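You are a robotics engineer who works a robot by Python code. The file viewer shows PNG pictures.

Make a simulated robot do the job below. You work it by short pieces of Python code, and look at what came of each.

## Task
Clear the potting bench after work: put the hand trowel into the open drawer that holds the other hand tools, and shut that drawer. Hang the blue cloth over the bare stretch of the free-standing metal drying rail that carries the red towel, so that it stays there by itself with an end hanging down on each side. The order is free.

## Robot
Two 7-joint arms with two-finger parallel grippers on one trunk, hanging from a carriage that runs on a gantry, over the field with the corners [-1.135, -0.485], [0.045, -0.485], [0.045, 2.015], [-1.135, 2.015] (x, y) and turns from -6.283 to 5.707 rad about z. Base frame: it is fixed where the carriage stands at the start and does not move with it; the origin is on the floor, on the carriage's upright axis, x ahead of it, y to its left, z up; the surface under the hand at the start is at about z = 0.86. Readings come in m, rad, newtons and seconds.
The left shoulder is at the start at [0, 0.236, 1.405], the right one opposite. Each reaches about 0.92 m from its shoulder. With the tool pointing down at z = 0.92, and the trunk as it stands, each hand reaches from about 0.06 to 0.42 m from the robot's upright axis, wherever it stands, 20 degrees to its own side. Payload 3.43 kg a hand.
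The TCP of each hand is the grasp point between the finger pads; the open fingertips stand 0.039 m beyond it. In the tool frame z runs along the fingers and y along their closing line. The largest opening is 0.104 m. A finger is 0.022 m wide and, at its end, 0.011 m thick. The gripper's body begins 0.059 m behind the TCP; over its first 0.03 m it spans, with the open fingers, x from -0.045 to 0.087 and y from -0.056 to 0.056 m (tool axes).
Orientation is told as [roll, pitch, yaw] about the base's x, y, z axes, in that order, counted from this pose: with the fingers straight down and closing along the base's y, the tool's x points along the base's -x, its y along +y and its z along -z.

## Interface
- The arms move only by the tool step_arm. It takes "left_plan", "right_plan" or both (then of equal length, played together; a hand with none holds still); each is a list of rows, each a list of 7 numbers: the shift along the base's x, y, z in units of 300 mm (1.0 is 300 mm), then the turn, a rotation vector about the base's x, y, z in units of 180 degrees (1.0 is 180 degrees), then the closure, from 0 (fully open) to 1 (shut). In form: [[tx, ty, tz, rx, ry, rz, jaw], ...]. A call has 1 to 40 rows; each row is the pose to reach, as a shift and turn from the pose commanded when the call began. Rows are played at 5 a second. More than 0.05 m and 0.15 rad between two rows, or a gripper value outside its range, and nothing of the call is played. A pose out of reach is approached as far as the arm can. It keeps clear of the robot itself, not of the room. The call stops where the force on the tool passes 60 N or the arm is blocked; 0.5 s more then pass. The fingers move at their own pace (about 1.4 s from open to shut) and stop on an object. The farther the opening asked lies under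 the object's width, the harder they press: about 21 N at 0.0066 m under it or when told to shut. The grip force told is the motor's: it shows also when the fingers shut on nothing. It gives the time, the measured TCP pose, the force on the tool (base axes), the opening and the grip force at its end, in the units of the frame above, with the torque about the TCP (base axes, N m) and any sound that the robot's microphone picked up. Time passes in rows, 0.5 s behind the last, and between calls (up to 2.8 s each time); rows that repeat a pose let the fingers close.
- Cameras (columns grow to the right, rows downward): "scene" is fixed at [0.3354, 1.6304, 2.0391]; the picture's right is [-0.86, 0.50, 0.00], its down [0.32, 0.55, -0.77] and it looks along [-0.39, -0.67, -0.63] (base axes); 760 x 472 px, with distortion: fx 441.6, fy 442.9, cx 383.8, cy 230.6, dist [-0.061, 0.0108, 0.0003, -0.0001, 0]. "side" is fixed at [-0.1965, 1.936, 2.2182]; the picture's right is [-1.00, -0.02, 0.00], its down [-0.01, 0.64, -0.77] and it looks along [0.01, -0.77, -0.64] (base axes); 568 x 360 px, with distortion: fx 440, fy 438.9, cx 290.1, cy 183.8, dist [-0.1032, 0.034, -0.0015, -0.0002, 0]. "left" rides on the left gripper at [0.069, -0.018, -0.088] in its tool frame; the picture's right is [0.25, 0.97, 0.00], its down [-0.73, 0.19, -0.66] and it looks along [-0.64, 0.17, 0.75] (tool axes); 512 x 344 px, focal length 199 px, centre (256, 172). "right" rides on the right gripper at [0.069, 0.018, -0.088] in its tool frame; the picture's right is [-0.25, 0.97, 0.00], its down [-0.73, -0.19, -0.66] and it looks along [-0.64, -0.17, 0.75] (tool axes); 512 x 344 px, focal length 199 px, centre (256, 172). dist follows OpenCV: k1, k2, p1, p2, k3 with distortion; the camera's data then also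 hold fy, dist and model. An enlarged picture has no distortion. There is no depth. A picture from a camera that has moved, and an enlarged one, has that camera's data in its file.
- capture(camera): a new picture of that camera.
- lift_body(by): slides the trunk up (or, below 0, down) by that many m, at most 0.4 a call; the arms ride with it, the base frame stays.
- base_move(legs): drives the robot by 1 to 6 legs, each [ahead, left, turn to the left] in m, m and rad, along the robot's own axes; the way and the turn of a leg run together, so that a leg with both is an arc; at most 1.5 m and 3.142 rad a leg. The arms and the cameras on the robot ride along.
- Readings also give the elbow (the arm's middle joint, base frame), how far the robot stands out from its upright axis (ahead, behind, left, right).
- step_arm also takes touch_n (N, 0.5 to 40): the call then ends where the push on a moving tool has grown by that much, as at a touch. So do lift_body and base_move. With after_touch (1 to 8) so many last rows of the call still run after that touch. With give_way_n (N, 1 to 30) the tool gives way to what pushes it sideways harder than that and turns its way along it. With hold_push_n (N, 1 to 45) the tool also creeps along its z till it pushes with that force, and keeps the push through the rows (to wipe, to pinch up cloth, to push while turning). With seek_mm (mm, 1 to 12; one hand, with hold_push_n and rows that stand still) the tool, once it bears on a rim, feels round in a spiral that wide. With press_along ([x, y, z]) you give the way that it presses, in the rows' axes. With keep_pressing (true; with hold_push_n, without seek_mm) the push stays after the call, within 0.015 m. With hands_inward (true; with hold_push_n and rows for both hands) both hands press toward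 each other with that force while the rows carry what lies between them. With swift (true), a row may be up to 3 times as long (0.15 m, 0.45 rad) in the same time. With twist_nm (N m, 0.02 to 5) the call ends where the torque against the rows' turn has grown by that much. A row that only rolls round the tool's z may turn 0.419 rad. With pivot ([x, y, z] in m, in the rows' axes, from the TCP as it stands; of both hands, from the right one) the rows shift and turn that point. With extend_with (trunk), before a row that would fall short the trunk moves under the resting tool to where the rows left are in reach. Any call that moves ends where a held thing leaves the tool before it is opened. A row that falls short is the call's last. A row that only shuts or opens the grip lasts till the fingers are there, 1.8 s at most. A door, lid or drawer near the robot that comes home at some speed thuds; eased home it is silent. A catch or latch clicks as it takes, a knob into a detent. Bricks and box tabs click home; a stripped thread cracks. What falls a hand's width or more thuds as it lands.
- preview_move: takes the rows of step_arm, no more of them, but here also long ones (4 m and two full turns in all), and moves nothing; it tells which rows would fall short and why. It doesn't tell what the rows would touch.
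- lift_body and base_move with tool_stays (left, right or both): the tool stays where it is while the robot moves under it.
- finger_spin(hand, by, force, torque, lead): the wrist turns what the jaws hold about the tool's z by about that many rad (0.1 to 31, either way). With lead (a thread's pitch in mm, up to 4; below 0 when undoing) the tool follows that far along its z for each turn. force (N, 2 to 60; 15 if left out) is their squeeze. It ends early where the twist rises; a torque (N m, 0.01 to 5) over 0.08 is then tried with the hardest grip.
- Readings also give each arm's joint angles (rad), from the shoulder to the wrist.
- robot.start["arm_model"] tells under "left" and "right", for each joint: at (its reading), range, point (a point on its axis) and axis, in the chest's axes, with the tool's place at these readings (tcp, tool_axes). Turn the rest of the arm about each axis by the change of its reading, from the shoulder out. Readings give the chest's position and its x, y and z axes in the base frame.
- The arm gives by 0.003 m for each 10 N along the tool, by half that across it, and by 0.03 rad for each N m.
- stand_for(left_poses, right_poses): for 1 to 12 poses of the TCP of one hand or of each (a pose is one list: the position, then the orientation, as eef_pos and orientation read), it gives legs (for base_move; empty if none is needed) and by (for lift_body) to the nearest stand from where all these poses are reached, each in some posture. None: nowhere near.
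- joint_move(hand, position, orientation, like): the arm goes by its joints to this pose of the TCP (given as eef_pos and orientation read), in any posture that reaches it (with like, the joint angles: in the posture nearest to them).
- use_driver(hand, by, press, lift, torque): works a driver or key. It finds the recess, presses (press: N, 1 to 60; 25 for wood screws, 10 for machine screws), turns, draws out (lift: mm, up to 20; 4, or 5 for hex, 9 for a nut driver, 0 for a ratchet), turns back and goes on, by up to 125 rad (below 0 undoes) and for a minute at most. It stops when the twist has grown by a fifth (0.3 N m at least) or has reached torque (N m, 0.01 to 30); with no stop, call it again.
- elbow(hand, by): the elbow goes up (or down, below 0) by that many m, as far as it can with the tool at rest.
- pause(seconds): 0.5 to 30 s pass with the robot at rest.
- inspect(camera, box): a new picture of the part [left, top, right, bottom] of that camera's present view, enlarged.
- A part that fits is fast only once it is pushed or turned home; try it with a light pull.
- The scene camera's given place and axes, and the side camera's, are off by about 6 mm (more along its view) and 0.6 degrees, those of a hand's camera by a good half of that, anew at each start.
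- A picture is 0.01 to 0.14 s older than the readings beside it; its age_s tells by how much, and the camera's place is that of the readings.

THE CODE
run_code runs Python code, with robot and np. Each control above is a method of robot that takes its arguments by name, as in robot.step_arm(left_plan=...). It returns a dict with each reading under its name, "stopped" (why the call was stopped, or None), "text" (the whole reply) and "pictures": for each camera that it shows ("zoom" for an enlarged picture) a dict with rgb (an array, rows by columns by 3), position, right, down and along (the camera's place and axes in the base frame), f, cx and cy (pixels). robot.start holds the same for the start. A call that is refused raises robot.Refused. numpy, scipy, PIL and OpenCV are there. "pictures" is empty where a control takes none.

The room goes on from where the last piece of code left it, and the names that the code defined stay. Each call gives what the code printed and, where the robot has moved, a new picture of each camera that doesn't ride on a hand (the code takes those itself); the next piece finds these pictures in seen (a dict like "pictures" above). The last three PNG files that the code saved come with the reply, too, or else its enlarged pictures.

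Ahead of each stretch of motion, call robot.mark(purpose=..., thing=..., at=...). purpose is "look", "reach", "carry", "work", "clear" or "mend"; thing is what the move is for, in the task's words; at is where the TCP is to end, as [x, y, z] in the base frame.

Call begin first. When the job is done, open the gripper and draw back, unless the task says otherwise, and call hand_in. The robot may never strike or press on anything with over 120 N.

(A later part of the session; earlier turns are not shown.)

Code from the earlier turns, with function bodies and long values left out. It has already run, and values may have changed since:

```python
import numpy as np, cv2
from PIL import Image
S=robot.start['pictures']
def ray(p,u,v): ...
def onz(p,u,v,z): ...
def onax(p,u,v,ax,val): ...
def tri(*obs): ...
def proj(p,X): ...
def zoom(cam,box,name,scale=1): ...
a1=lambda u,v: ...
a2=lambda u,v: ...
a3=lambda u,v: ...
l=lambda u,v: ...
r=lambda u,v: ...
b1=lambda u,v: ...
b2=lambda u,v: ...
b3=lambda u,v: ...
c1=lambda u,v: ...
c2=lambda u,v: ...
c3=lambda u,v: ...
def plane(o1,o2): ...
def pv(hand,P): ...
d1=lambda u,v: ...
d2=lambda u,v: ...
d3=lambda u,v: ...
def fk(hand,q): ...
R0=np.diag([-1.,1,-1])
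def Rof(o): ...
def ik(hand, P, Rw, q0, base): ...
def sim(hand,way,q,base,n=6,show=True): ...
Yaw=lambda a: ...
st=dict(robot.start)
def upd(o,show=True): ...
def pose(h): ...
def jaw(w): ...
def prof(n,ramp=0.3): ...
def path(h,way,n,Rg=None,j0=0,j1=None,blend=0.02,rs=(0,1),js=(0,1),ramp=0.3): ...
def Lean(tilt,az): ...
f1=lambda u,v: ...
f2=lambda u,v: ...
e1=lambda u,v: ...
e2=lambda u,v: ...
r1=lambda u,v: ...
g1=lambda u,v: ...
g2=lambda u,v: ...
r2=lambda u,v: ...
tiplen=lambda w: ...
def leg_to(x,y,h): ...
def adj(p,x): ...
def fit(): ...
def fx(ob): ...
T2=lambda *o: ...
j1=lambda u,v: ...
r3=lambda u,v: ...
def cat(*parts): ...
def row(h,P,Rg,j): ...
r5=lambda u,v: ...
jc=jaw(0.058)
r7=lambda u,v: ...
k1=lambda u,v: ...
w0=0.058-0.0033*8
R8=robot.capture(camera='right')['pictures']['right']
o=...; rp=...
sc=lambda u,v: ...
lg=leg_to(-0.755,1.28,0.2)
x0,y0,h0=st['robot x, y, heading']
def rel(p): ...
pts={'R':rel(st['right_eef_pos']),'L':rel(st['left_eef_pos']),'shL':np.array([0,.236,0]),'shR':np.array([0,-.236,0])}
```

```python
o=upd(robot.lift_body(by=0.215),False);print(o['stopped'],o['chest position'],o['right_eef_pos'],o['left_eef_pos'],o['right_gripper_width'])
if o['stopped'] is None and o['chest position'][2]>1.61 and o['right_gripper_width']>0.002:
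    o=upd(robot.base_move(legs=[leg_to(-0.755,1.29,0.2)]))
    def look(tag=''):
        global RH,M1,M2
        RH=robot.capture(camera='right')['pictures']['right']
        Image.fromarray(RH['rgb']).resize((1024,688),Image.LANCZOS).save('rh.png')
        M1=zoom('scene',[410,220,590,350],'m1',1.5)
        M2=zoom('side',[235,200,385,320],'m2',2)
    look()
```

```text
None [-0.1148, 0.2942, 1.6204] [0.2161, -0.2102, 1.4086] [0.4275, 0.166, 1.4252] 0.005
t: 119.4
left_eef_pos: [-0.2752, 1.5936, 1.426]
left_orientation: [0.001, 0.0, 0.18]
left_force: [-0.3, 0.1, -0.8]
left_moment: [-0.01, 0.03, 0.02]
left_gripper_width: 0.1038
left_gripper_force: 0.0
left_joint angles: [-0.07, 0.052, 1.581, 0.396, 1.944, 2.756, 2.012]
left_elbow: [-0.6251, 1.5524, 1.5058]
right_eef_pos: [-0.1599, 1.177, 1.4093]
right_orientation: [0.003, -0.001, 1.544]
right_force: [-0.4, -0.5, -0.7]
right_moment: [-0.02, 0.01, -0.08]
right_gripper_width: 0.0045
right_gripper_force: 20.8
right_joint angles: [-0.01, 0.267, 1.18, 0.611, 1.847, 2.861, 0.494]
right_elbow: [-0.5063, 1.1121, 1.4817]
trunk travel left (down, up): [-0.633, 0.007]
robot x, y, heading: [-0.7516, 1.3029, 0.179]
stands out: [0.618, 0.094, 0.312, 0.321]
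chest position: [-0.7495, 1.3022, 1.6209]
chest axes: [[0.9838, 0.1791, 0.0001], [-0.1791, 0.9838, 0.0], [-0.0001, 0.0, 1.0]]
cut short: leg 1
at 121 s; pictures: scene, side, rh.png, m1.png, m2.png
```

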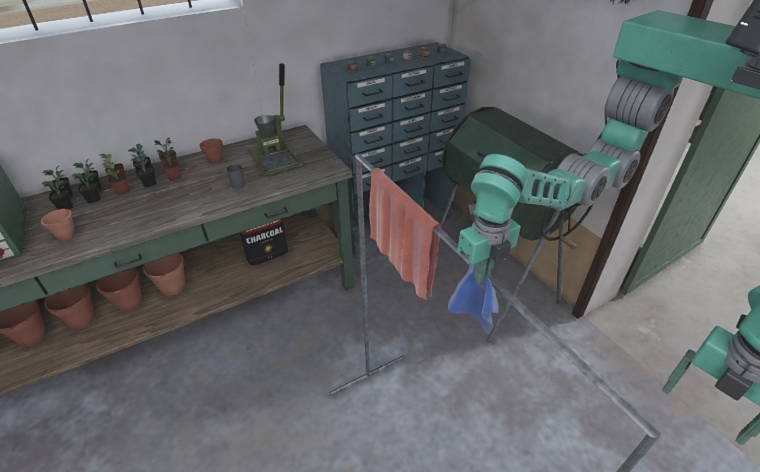

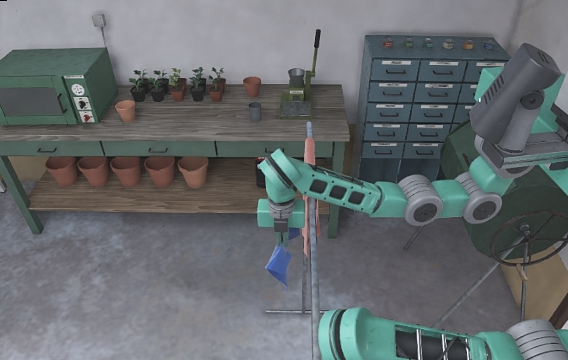

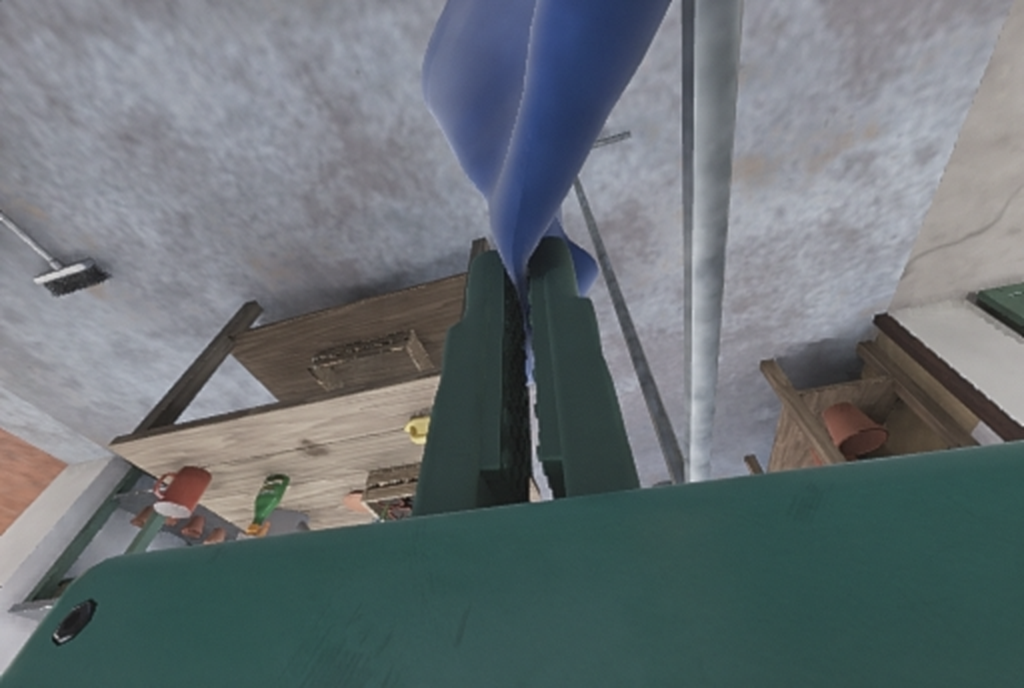

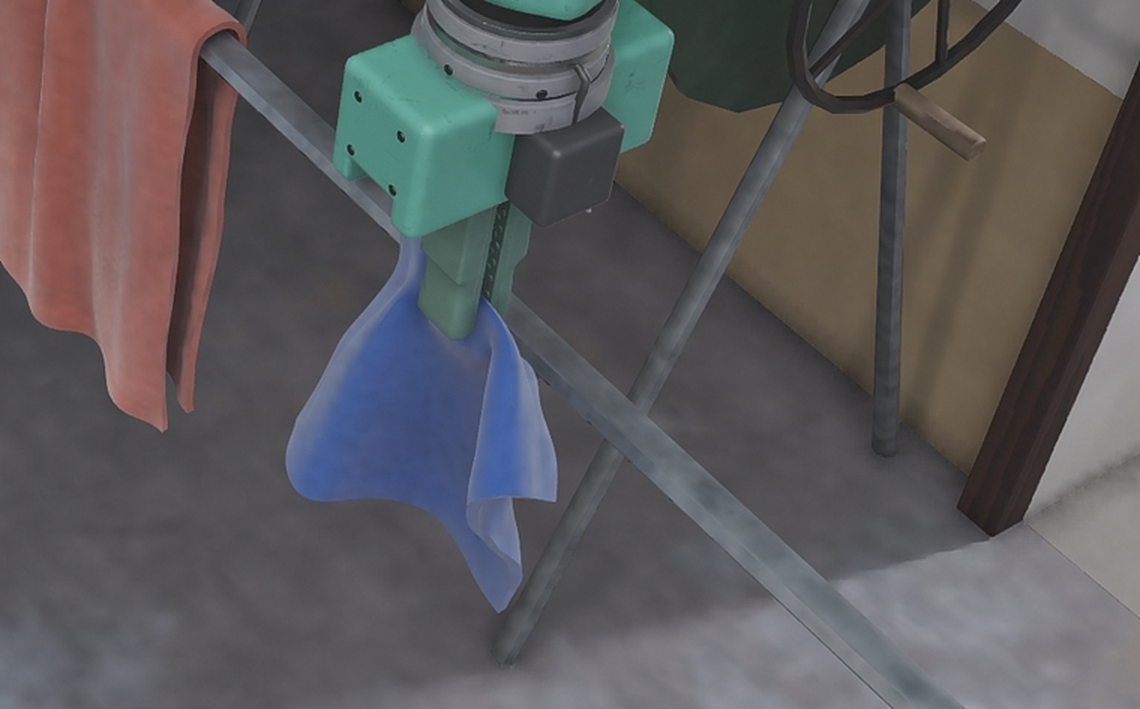

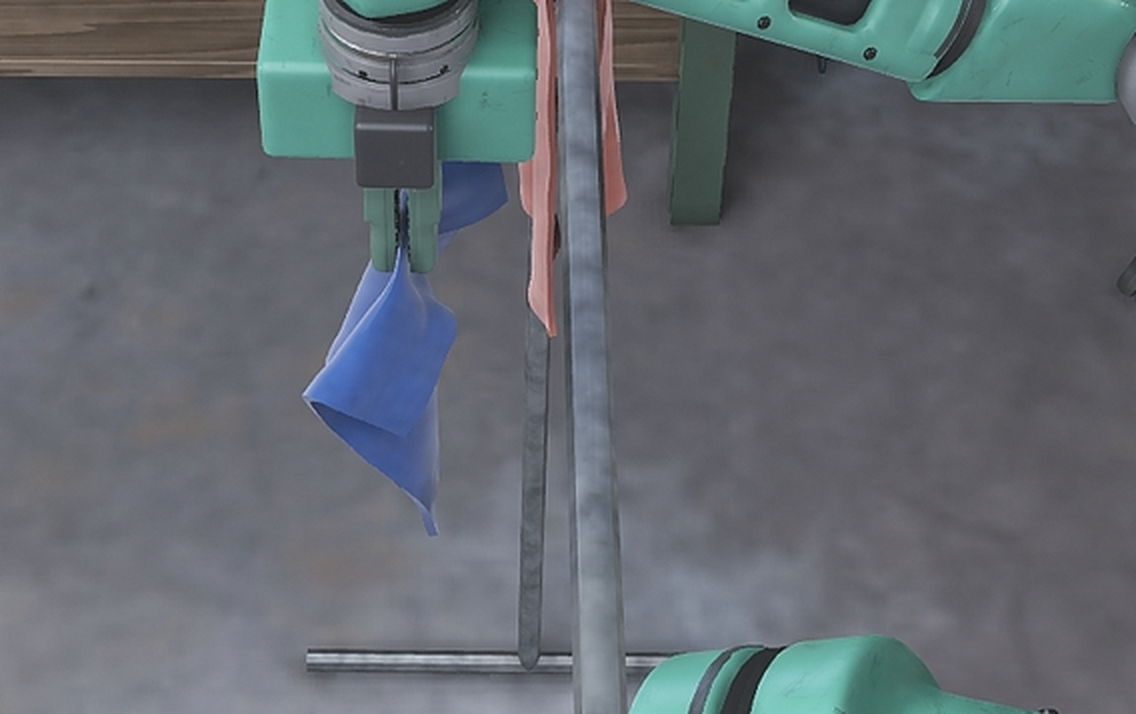

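```python
m1=lambda u,v:(M1,u/1.5,v/1.5); m2=lambda u,v:(M2,u/2,v/2); rh=lambda u,v:(RH,u/2,v/2)
P,Rr=pose('right');T=Rr.as_matrix()@R0
print('tip corner seen',T2(m1(455,340),m2(372,271)),'model',P+T@[-0.011,-0.014,tiplen(0.005)])
print('body corner seen',T2(m1(408,238),m2(262,157)),'model',P+T@[-0.022,-0.056,-0.059])
print('low corner',T2(m1(501,611),m2(432,534)),'short corner',T2(m1(556,501),m2(404,437)),'fold end',T2(m1(468,502),m2(304,397)))
def railaxis():
    n1,e1_=plane(fx(m1(222,55)),fx(m1(925,706))); n2,e2_=plane(fx(m2(577,5)),fx(m2(600,710)))
    return lambda y:np.linalg.solve([[n1[0],n1[2]],[n2[0],n2[2]]],[e1_-n1[1]*y,e2_-n2[1]*y])
RA=railaxis();print('rail',RA(1.0),RA(1.18),RA(1.4))
n3,e3=plane(rh(712,3),rh(697,475));print('hand cam: x at z=1.299',(e3-n3[1]*1.18-n3[2]*1.299)/n3[0],n3)
na,_=plane(rh(681,3),rh(685,475));nb,_=plane(rh(743,3),rh(709,475));ang=np.arccos(na@nb);print('dia',2*np.sin(ang/2)*np.hypot(RH['position'][0]+0.247,RH['position'][2]-1.299))
N1=zoom('scene',[435,255,525,340],'n1',1.5)
N2=zoom('side',[250,218,325,293],'n2',2)
LH=robot.capture(camera='left')['pictures']['left'];Image.fromarray(LH['rgb']).resize((1024,688),Image.LANCZOS).save('lh.png')
```

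```text
tip corner seen (array([-0.1487,  1.1855,  1.3893]), [0.0002, 0.0002]) model [-0.1457  1.1876  1.3911]
body corner seen (array([-0.1057,  1.1954,  1.4694]), [0.0008, 0.0008]) model [-0.1032  1.1974  1.4682]
low corner (array([-0.1747,  1.2143,  1.2426]), [0.0007, 0.0007]) short corner (array([-0.1635,  1.2367,  1.3406]), [0.0006, 0.0006]) fold end (array([-0.121 ,  1.2319,  1.3604]), [0.0005, 0.0005])
rail [-0.2462  1.2961] [-0.2464  1.2962] [-0.2465  1.2963]
hand cam: x at z=1.299 -0.25347836612413677 [ 0.9386 -0.0028 -0.345 ]
dia 0.02107405202997359
at 121 s; pictures: n1.png, n2.png, lh.png
```

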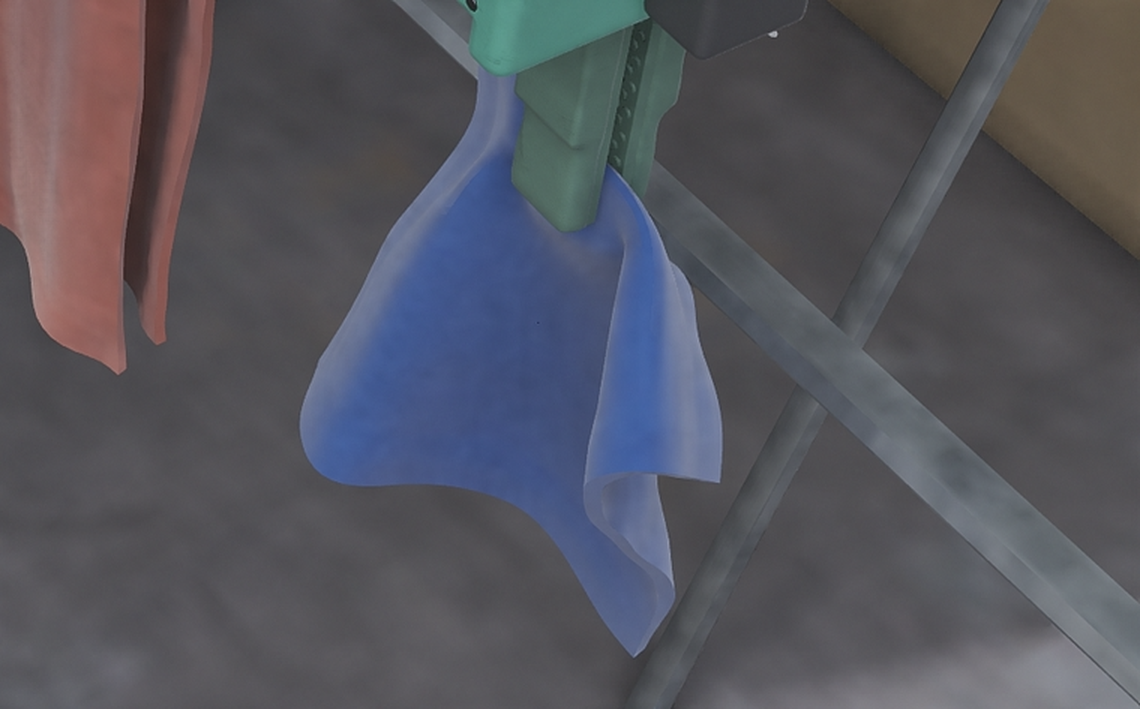

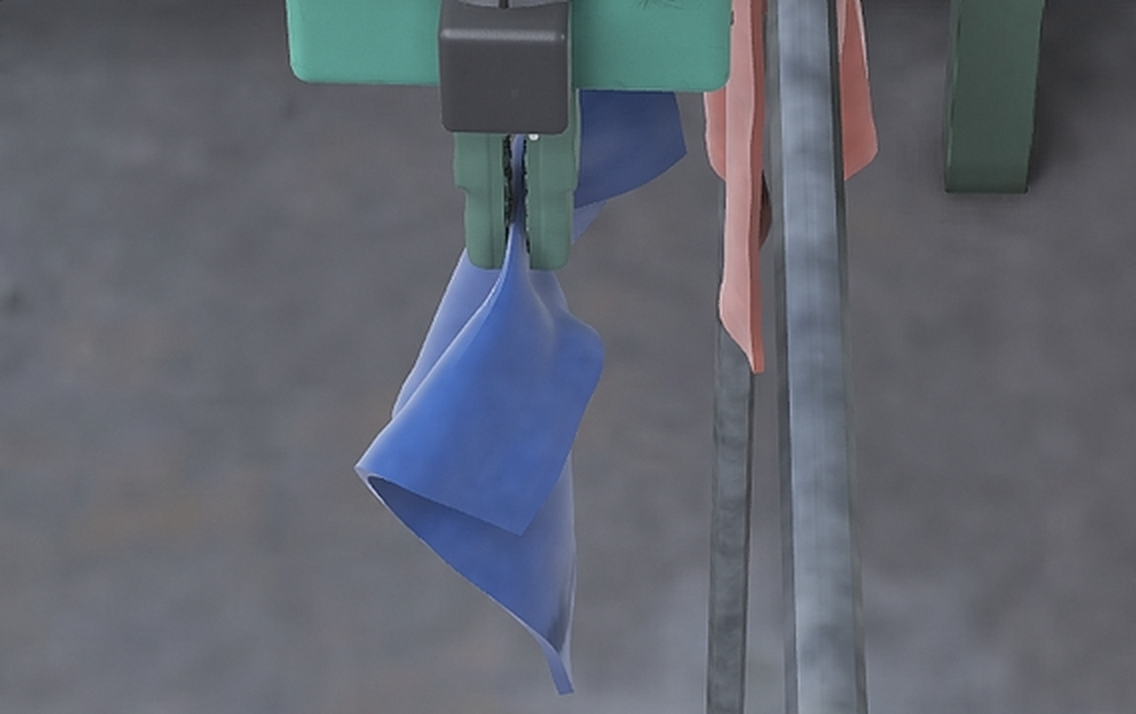

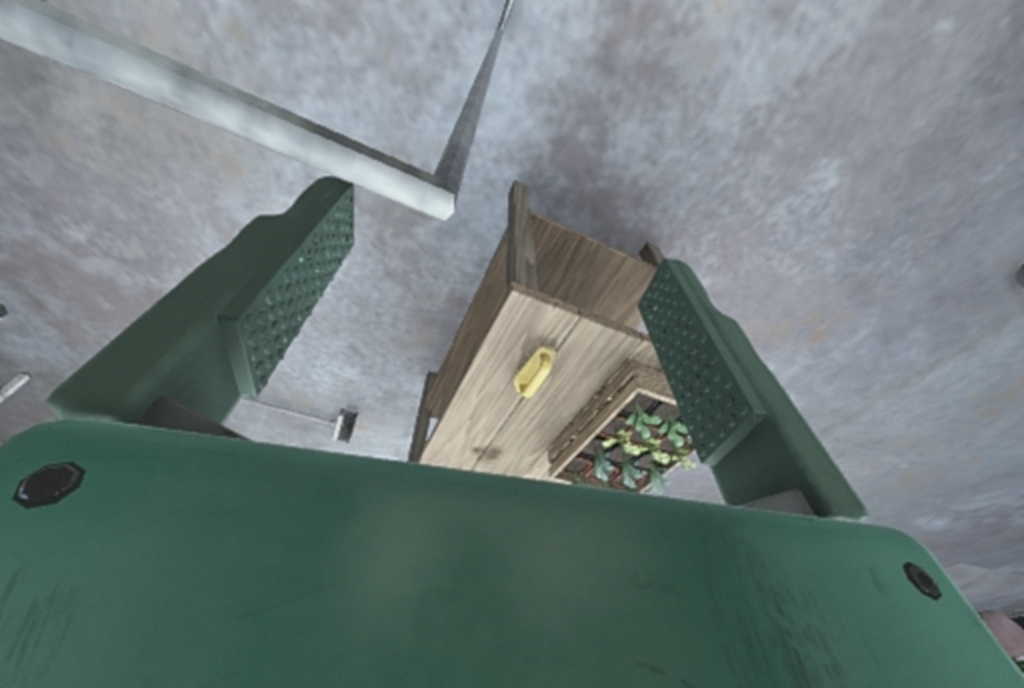

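```python
rp=path('right',[[-0.232,1.18,1.394],[-0.257,1.18,1.386],[-0.262,1.18,1.352]],15,Yaw(1.544+0.28),1,rs=(0,0.55),blend=0.008,ramp=0.35)
t=robot.preview_move(right_plan=rp)['text'];print(t)
if t.startswith('every'):
    o=upd(robot.step_arm(right_plan=rp))
    def look():
        global RH,M1,M2
        RH=robot.capture(camera='right')['pictures']['right']
        Image.fromarray(RH['rgb']).resize((1024,688),Image.LANCZOS).save('rh.png')
        M1=zoom('scene',[445,250,585,345],'m1',1.5)
        M2=zoom('side',[270,225,370,305],'m2',2)
    look()
```

```text
right max step 0.012 m 0.046 rad
every row is in reach
t: 124.2
left_eef_pos: [-0.2755, 1.5938, 1.426]
left_orientation: [0.001, 0.0, 0.18]
left_force: [0.2, -0.3, 0.3]
left_moment: [-0.02, 0.01, -0.01]
left_gripper_width: 0.1038
left_gripper_force: 0.0
left_joint angles: [-0.07, 0.049, 1.564, 0.422, 1.936, 2.763, 2.005]
left_elbow: [-0.6274, 1.5545, 1.503]
right_eef_pos: [-0.2627, 1.1795, 1.3525]
right_orientation: [0.0, 0.0, 1.824]
right_force: [-0.1, 0.3, -0.3]
right_moment: [0.01, 0.03, -0.04]
right_gripper_width: 0.0047
right_gripper_force: 20.5
right_joint angles: [-0.059, -0.356, 1.459, 0.932, 1.934, 2.766, 0.349]
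right_elbow: [-0.6062, 1.096, 1.4325]
right joints allow a turn about the tool's z of: [2.618, -3.491]
trunk travel left (down, up): [-0.633, 0.007]
robot x, y, heading: [-0.7517, 1.303, 0.179]
stands out: [0.581, 0.129, 0.312, 0.311]
chest position: [-0.751, 1.3036, 1.623]
chest axes: [[0.9838, 0.1791, 0.0], [-0.1791, 0.9838, 0.0], [0.0, 0.0, 1.0]]
at 125 s; pictures: scene, side, rh.png, m1.png, m2.png
```

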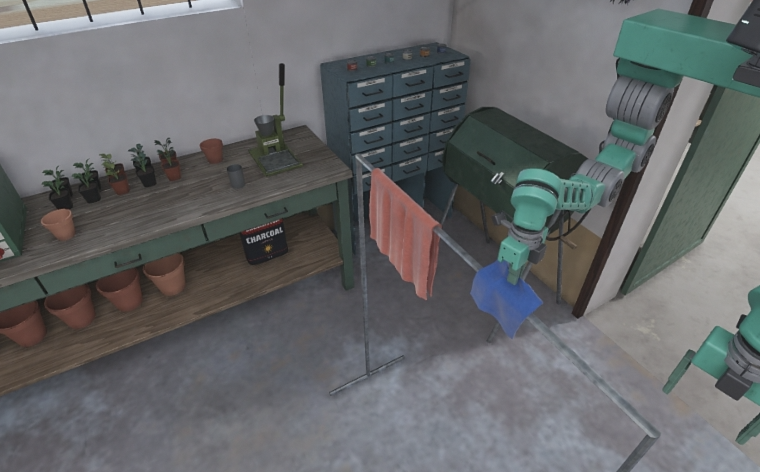

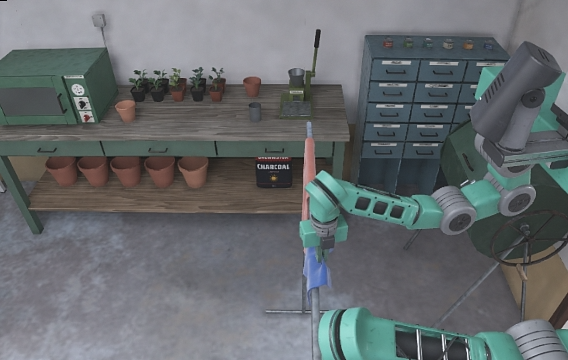

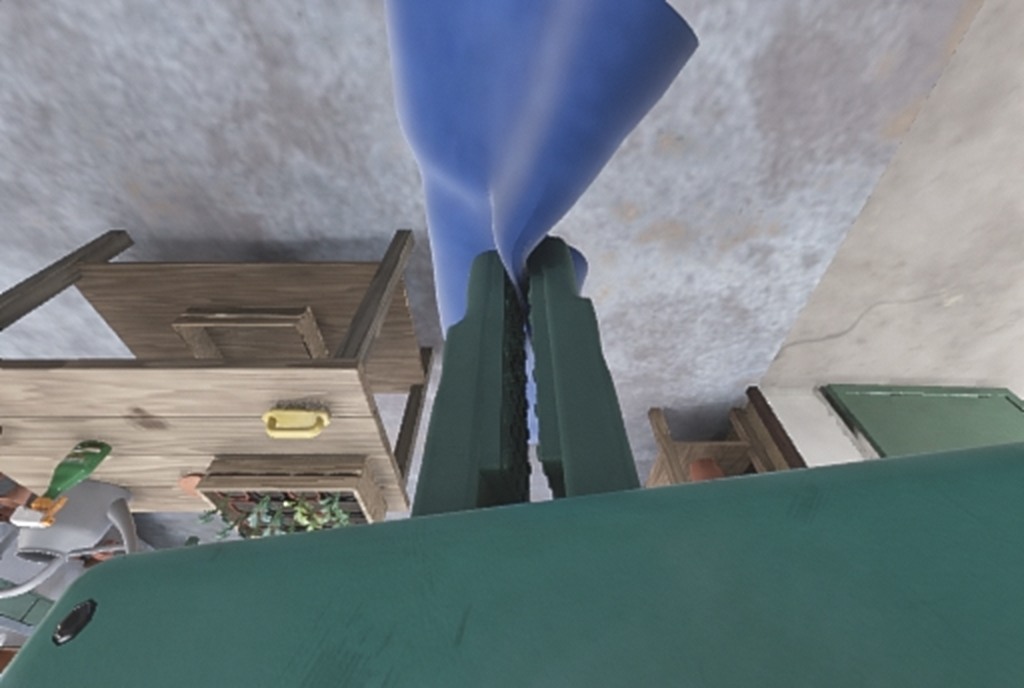

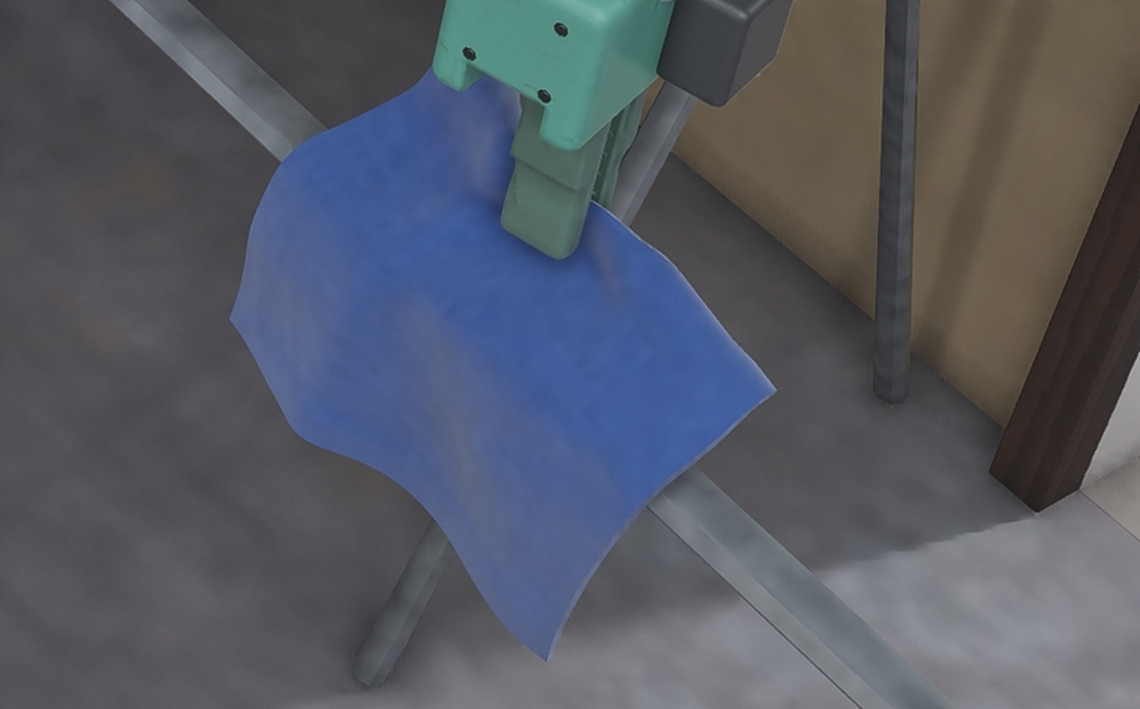

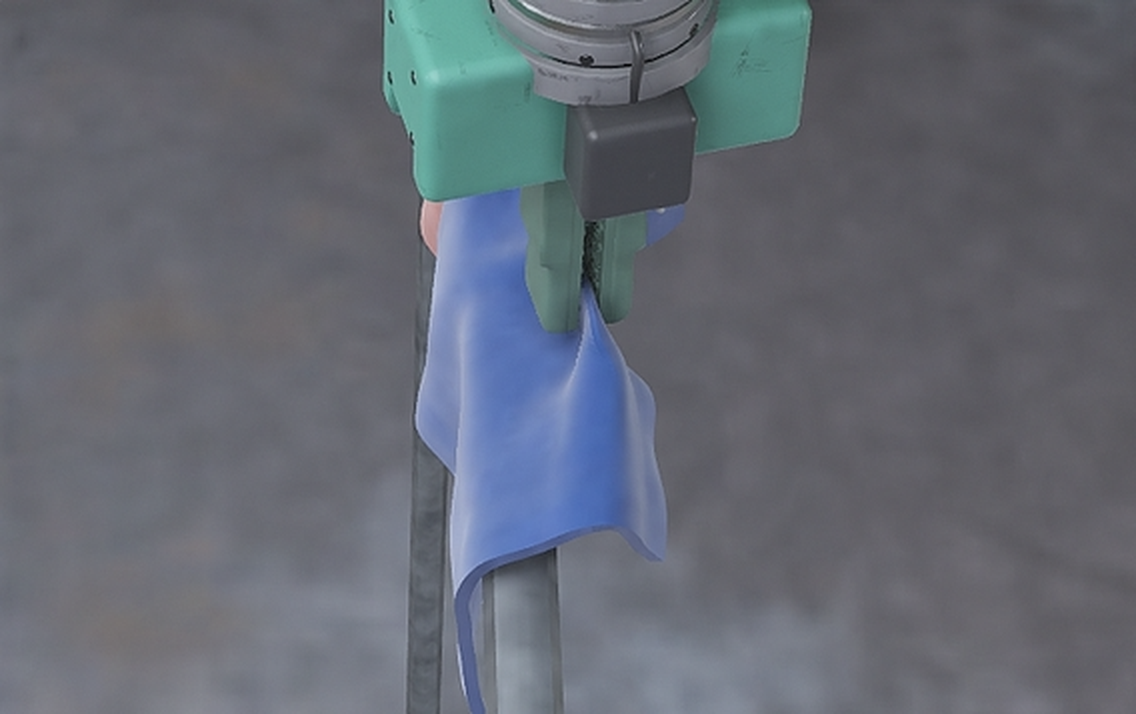

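```python
N2=zoom('side',[285,260,345,320],'n2',2)
for x in(-0.235,-0.228):
    print(x,[onax(*fx(m1(*q)),0,x) for q in [(548,661),(230,318),(300,435),(400,485)]])
print('bulge',T2(m1(300,435),m2(416,425)),'fold end',T2(m1(775,390),m2(612,527)))
print('edge on rail',onax(*fx(m1(660,488)),0,-0.24),onax(*fx(m1(300,143)),0,-0.24))
print('short corner',onax(*fx(m2(662,560)),1,1.252))
```

```text
-0.235 [array([-0.235 ,  1.2384,  1.2053]), array([-0.235 ,  1.0805,  1.2143]), array([-0.235 ,  1.1215,  1.1949]), array([-0.235 ,  1.1671,  1.2159])]
-0.228 [array([-0.228 ,  1.2432,  1.2155]), array([-0.228 ,  1.0873,  1.2244]), array([-0.228 ,  1.1278,  1.2052]), array([-0.228 ,  1.1727,  1.2259])]
bulge (array([-0.2183,  1.1358,  1.2204]), [0.0011, 0.0011]) fold end (array([-0.2708,  1.2597,  1.3319]), [0.0004, 0.0004])
edge on rail [-0.24    1.2542  1.3012] [-0.24    1.0925  1.3051]
short corner [-0.2869  1.252   1.3076]
at 125 s; pictures: n2.png
```

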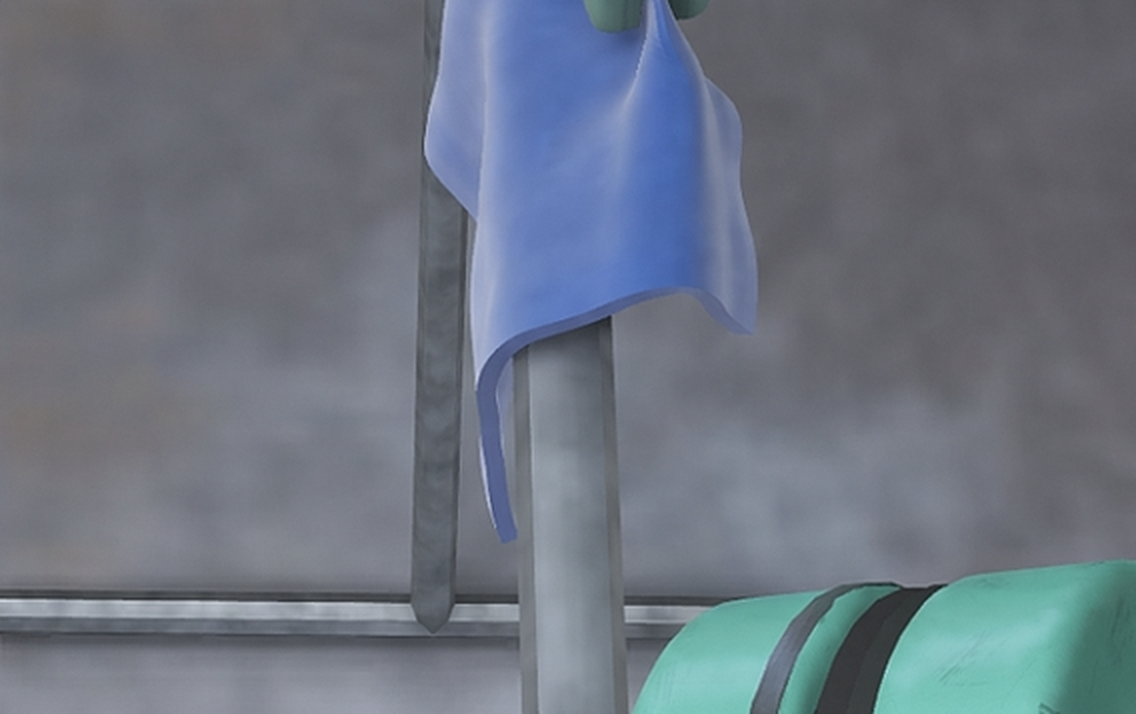

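```python
Rrel=Lean(40,0)*Yaw(1.74)
rp=path('right',[[-0.281,1.18,1.336],[-0.290,1.18,1.319],[-0.294,1.18,1.305]],11,Rrel,1,blend=0.008,ramp=0.35)
t=robot.preview_move(right_plan=rp)['text'];print(t)
if t.startswith('every'):
    o=upd(robot.step_arm(right_plan=rp))
    look()
    M2=zoom('side',[280,245,370,320],'m2',2)
```

```text
right max step 0.007 m 0.086 rad
every row is in reach
t: 128.0
left_eef_pos: [-0.2755, 1.5937, 1.426]
left_orientation: [0.001, 0.0, 0.18]
left_force: [0.0, 0.3, 0.1]
left_moment: [0.01, -0.03, 0.0]
left_gripper_width: 0.1038
left_gripper_force: 0.1
left_joint angles: [-0.07, 0.054, 1.573, 0.41, 1.93, 2.77, 2.0]
left_elbow: [-0.6274, 1.5545, 1.503]
right_eef_pos: [-0.2945, 1.1803, 1.3064]
right_orientation: [-0.688, 0.111, 1.704]
right_force: [0.7, 0.3, -0.4]
right_moment: [-0.02, 0.07, -0.06]
right_gripper_width: 0.0046
right_gripper_force: 20.8
right_joint angles: [-0.197, -0.784, 0.88, 1.902, 2.417, 1.604, 1.272]
right_elbow: [-0.7619, 1.0492, 1.3466]
right joints allow a turn about the tool's z of: [1.745, -4.363]
trunk travel left (down, up): [-0.633, 0.007]
robot x, y, heading: [-0.7517, 1.303, 0.179]
stands out: [0.581, 0.194, 0.312, 0.324]
chest position: [-0.7505, 1.3041, 1.6199]
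chest axes: [[0.9838, 0.1791, -0.0001], [-0.1791, 0.9838, 0.0], [0.0001, 0.0, 1.0]]
at 129 s; pictures: scene, side, rh.png, m1.png, m2.png
```

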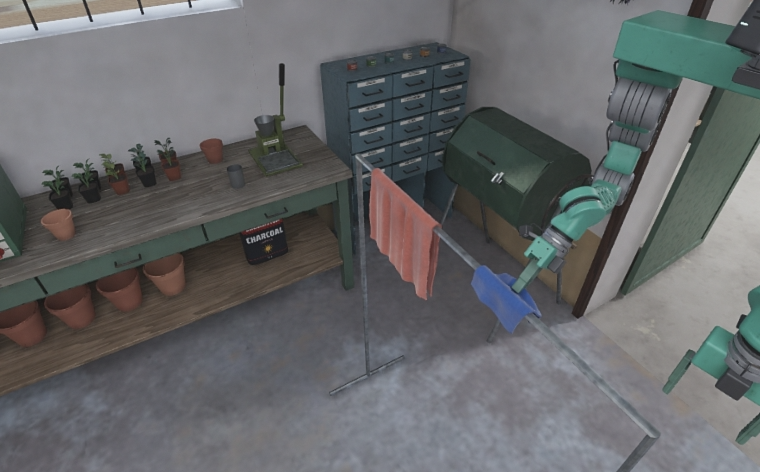

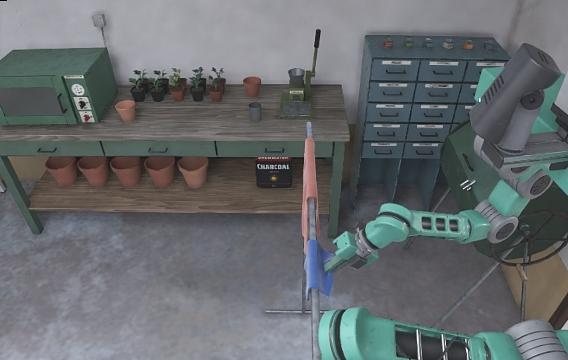

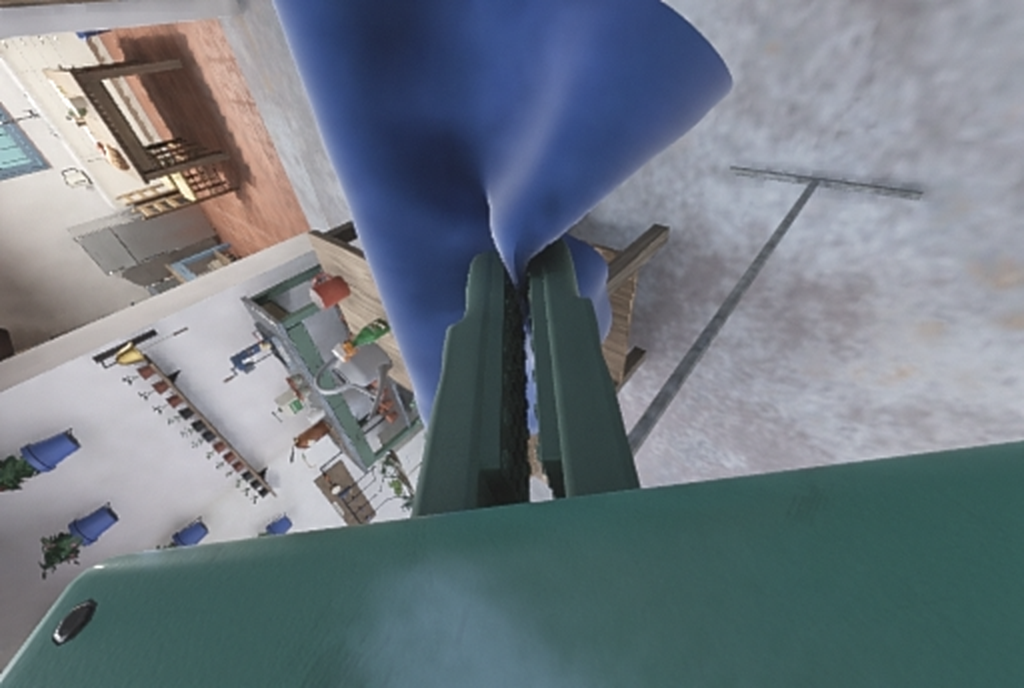

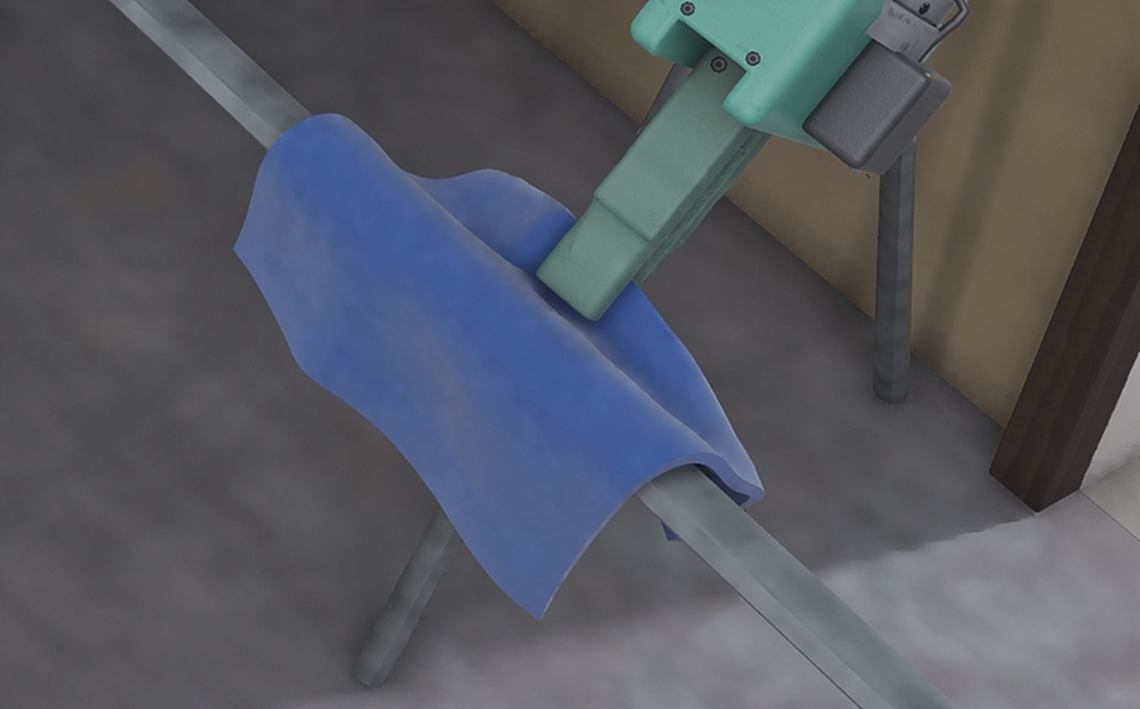

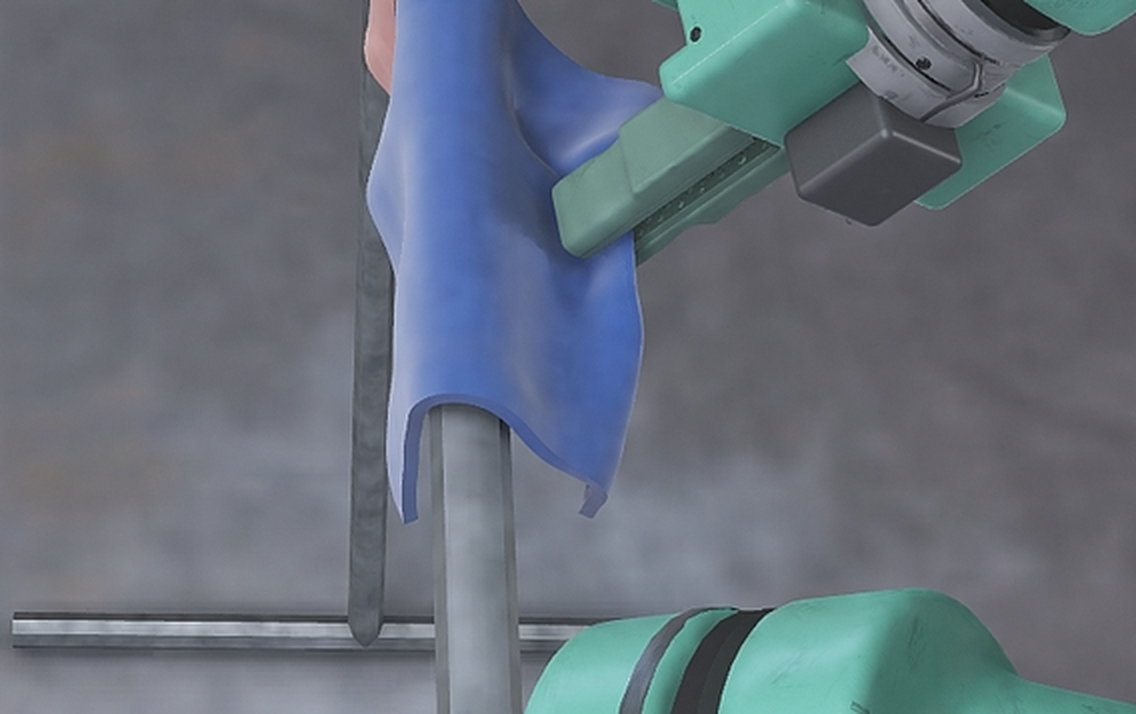

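```python
print('+y long corner',T2(m1(541,619),m2(408,521)),'bulge',T2(m1(302,368),m2(368,200)),'short',T2(m1(669,542),m2(586,516)))
for x in(-0.235,-0.228):
    print(x,[onax(*fx(m1(*q)),0,x) for q in [(541,619),(234,249),(385,435)]])
```

```text
+y long corner (array([-0.2315,  1.2333,  1.2252]), [0.0015, 0.0015]) bulge (array([-0.2207,  1.1294,  1.244 ]), [0.0001, 0.0001]) short (array([-0.2824,  1.2346,  1.2313]), [0.0012, 0.0012])
-0.235 [array([-0.235 ,  1.2317,  1.2188]), array([-0.235 ,  1.0768,  1.2448]), array([-0.235 ,  1.1566,  1.2298])]
-0.228 [array([-0.228 ,  1.2366,  1.2288]), array([-0.228 ,  1.0836,  1.2544]), array([-0.228 ,  1.1624,  1.2397])]
at 129 s; pictures: none, as the robot has not moved
```

```python
rp=path('right',[[-0.286,1.18,1.322]],5,Yaw(0.1)*Rrel,1,ramp=0.35)
o=upd(robot.step_arm(right_plan=rp),False);print(o['stopped'],o['right_eef_pos'],o['right_force'],o['right_gripper_width'])
look();M2=zoom('side',[280,245,370,320],'m2',2)
```

```text
right max step 0.005 m 0.026 rad
None [-0.2877, 1.1794, 1.3191] [0.6, 0.0, 1.2] 0.0046
at 131 s; pictures: scene, side, rh.png, m1.png, m2.png
```

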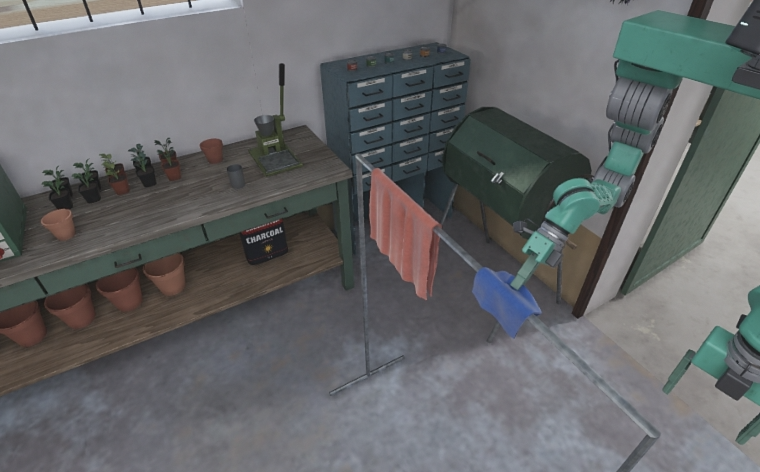

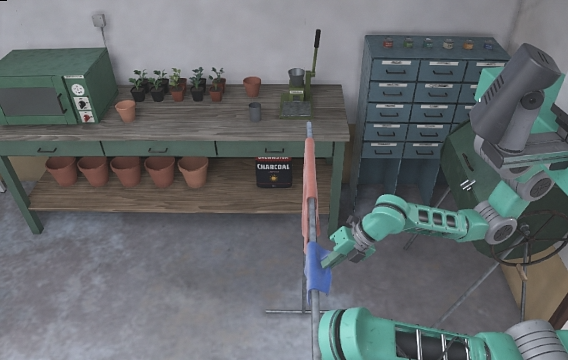

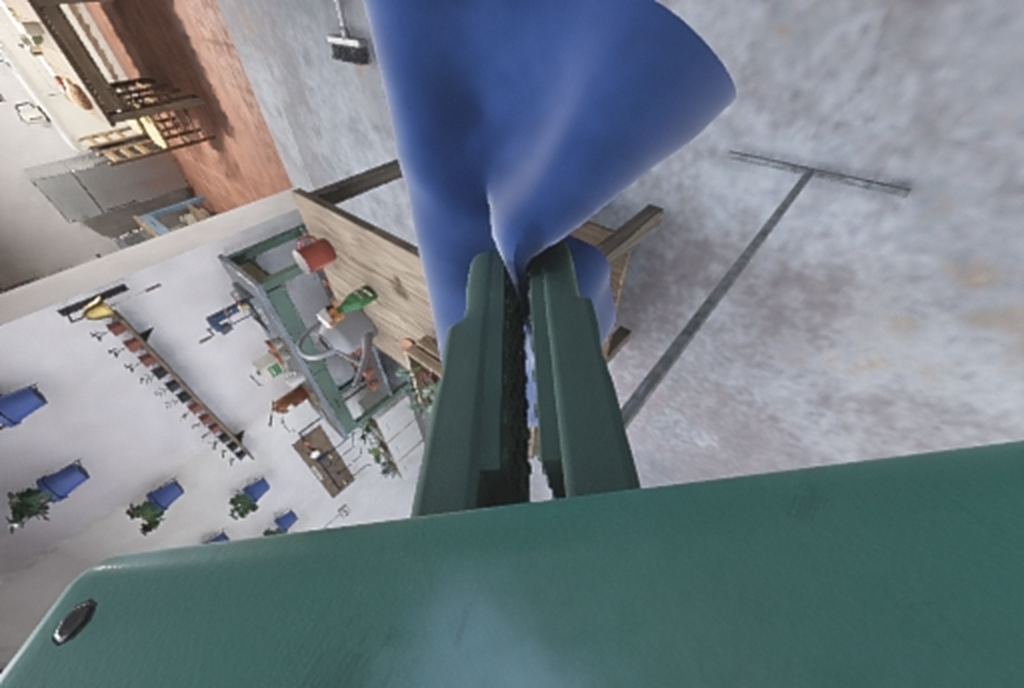

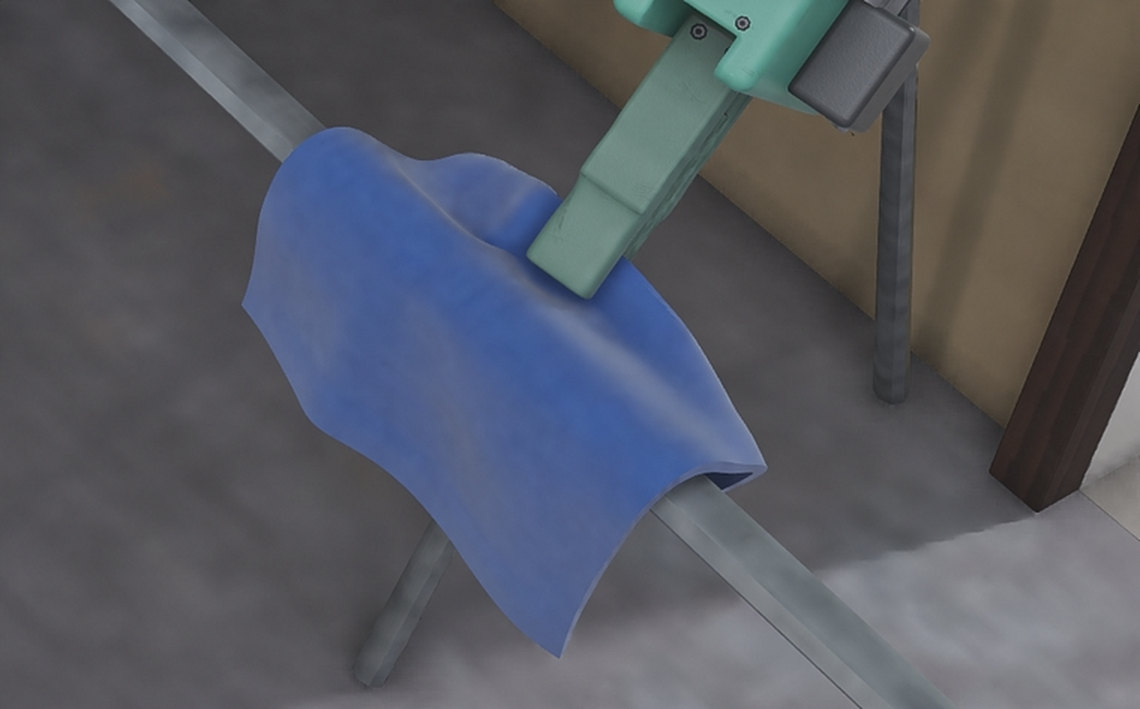

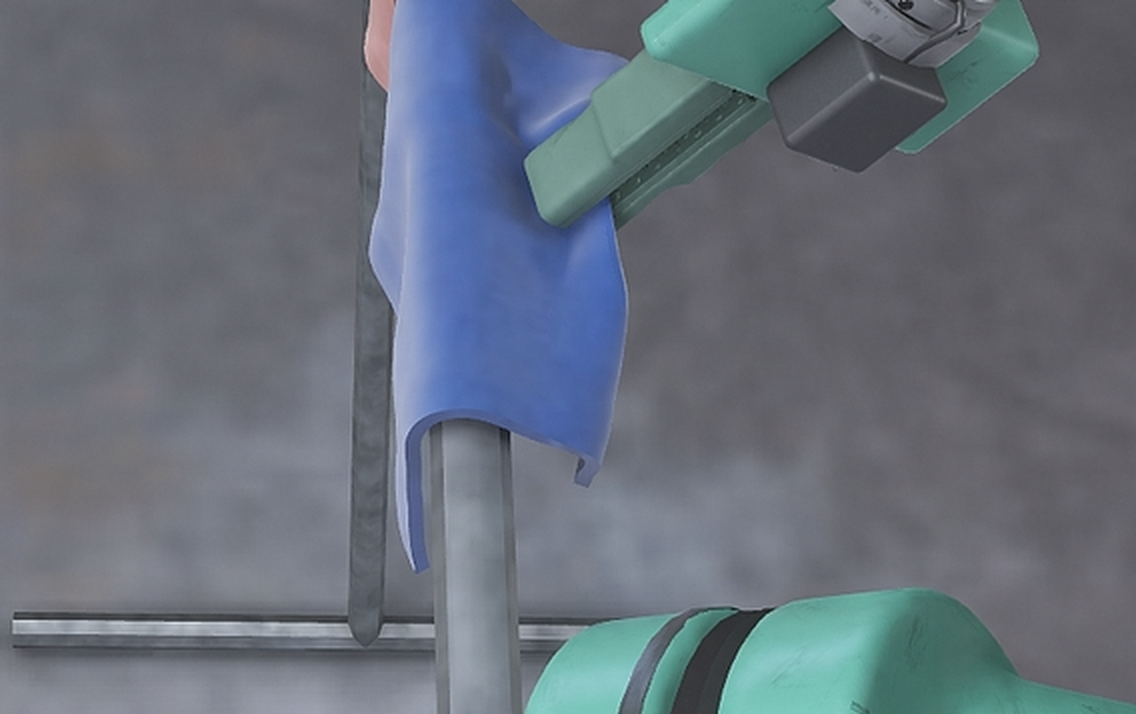

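```python
print('+y long corner',T2(m1(559,658),m2(420,572)),'bulge',T2(m1(312,420),m2(370,250)))
for x in(-0.235,-0.229):
    print(x,[onax(*fx(m1(*q)),0,x) for q in [(559,658),(243,304),(400,483)]])
import time
def simcloth(mu,Lb,sp,T=1.6,damp=2.0):
    # vectorised 2D chain; sp = tip's distance along -x from the rail axis
    B=len(mu);N=25;Lc=0.197;h=Lc/(N-1);Rr_=0.013;dt=1e-4;g=9.81
    m=np.ones(N);m[[0,-1]]=.5
    X=np.zeros((B,N,2));d=np.array([np.sin(.7),-np.cos(.7)]);n=np.array([np.cos(.7),np.sin(.7)])
    for b in range(B):
        tip=np.array([-sp[b],0.008]);D=np.linalg.norm(tip);tl=np.sqrt(D*D-Rr_**2);a0=np.arctan2(tip[1],tip[0])-np.arccos(Rr_/D);tp=Rr_*np.array([np.cos(a0),np.sin(a0)])
        for i in range(8,N):
            s=(i-8)*h
            if s<tl:X[b,i]=tip+(tp-tip)*s/tl
            elif s<tl+a0*Rr_:a=a0-(s-tl)/Rr_;X[b,i]=Rr_*np.array([np.cos(a),np.sin(a)])
            else:X[b,i]=[Rr_,-(s-tl-a0*Rr_)]
        X[b,7]=tip-d*h;X[b,6]=tip-d*h*1.97-n*0.002;X[b,5]=tip-d*h-n*0.004;X[b,4]=tip-n*0.004
        for i in range(4):X[b,i]=X[b,4]+[0,-(4-i)*h]
    V=np.zeros_like(X);ks=8e6;kc=2e6;kb=(g*Lb**3/h**4)[:,None,None];anc=np.zeros((B,N));far0=None
    for it in range(int(T/dt)):
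        held=it*dt<0.4
        F=np.zeros_like(X);F[...,1]-=g*m
        E=X[:,1:]-X[:,:-1];l_=np.linalg.norm(E,axis=2,keepdims=True);U=E/l_
        f=(ks*(l_-h)+600*np.sum((V[:,1:]-V[:,:-1])*U,2,keepdims=True))*U;F[:,:-1]+=f;F[:,1:]-=f
        c=kb*(E[:,1:]-E[:,:-1]+0.004*(V[:,2:]-2*V[:,1:-1]+V[:,:-2]));F[:,:-2]-=c;F[:,1:-1]+=2*c;F[:,2:]-=c
        rr=np.linalg.norm(X,axis=2);Nn=X/rr[...,None];Tt=np.stack([-Nn[...,1],Nn[...,0]],2)
        fn=np.where(rr<Rr_,np.maximum(0,kc*(Rr_-rr)-800*np.sum(V*Nn,2)),0);vt=np.sum(V*Tt,2);lim=mu[:,None]*fn
        anc=np.clip(anc+kc*vt*dt,-lim,lim);ft=-np.clip(anc+400*vt,-lim,lim)
        F+=fn[...,None]*Nn+ft[...,None]*Tt
        V+=dt*(F/m[None,:,None]-(30 if held else damp)*V)
        if held:V[:,4:9]=0;far0=-X[:,-1,1].copy()
        X+=dt*V
    ok=(np.linalg.norm(X,axis=2).min(1)<0.0135)&(X[:,:,1].max(1)>0.01)
    return far0,np.where(ok,-X[:,-1,1],np.nan)
mus=[0.15,0.25,0.35,0.5,0.8];Lbs=[0.01,0.018];sps=np.arange(0.026,0.062,0.004)
G=np.array([(a,b_,c) for b_ in Lbs for a in mus for c in sps]);t0=time.time()
f0,f1_=simcloth(G[:,0],G[:,1],G[:,2]);print(time.time()-t0)
print('start',(f0[:len(sps)]*1000).round(0))
for k in range(0,len(G),len(sps)):print(G[k,:2],(f1_[k:k+len(sps)]*1000).round(0))
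```

```text
+y long corner (array([-0.2353,  1.2408,  1.2116]), [0.0013, 0.0013]) bulge (array([-0.2213,  1.1367,  1.2274]), [0.0014, 0.0014])
-0.235 [array([-0.235 ,  1.2418,  1.2108]), array([-0.235 ,  1.0853,  1.2257]), array([-0.235 ,  1.1669,  1.2167])]
-0.229 [array([-0.229 ,  1.2459,  1.2194]), array([-0.229 ,  1.091 ,  1.2342]), array([-0.229 ,  1.1718,  1.2253])]
4.669714450836182
start [85. 81. 77. 73. 69. 64. 60. 56. 51.]
[0.15 0.01] [137.  93.  85.  77.  23.  nan  nan  nan  nan]
[0.25 0.01] [94. 90. 83. 76. 71. 60. nan nan nan]
[0.35 0.01] [93. 87. 82. 76. 71. 64. 56. 50. 38.]
[0.5  0.01] [91. 85. 80. 75. 71. 66. 61. 56. 51.]
[0.8  0.01] [86. 81. 78. 73. 70. 66. 62. 58. 54.]
[0.15  0.018] [nan nan 88. 77. nan nan nan nan nan]
[0.25  0.018] [103.  93.  85.  79.  71.  62.  nan  nan  nan]
[0.35  0.018] [96. 89. 84. 79. 73. 66. 59. 50. nan]
[0.5   0.018] [92. 87. 83. 78. 73. 67. 62. 57. 50.]
[0.8   0.018] [89. 86. 81. 77. 72. 67. 63. 58. 54.]
at 131 s; pictures: none, as the robot has not moved
```

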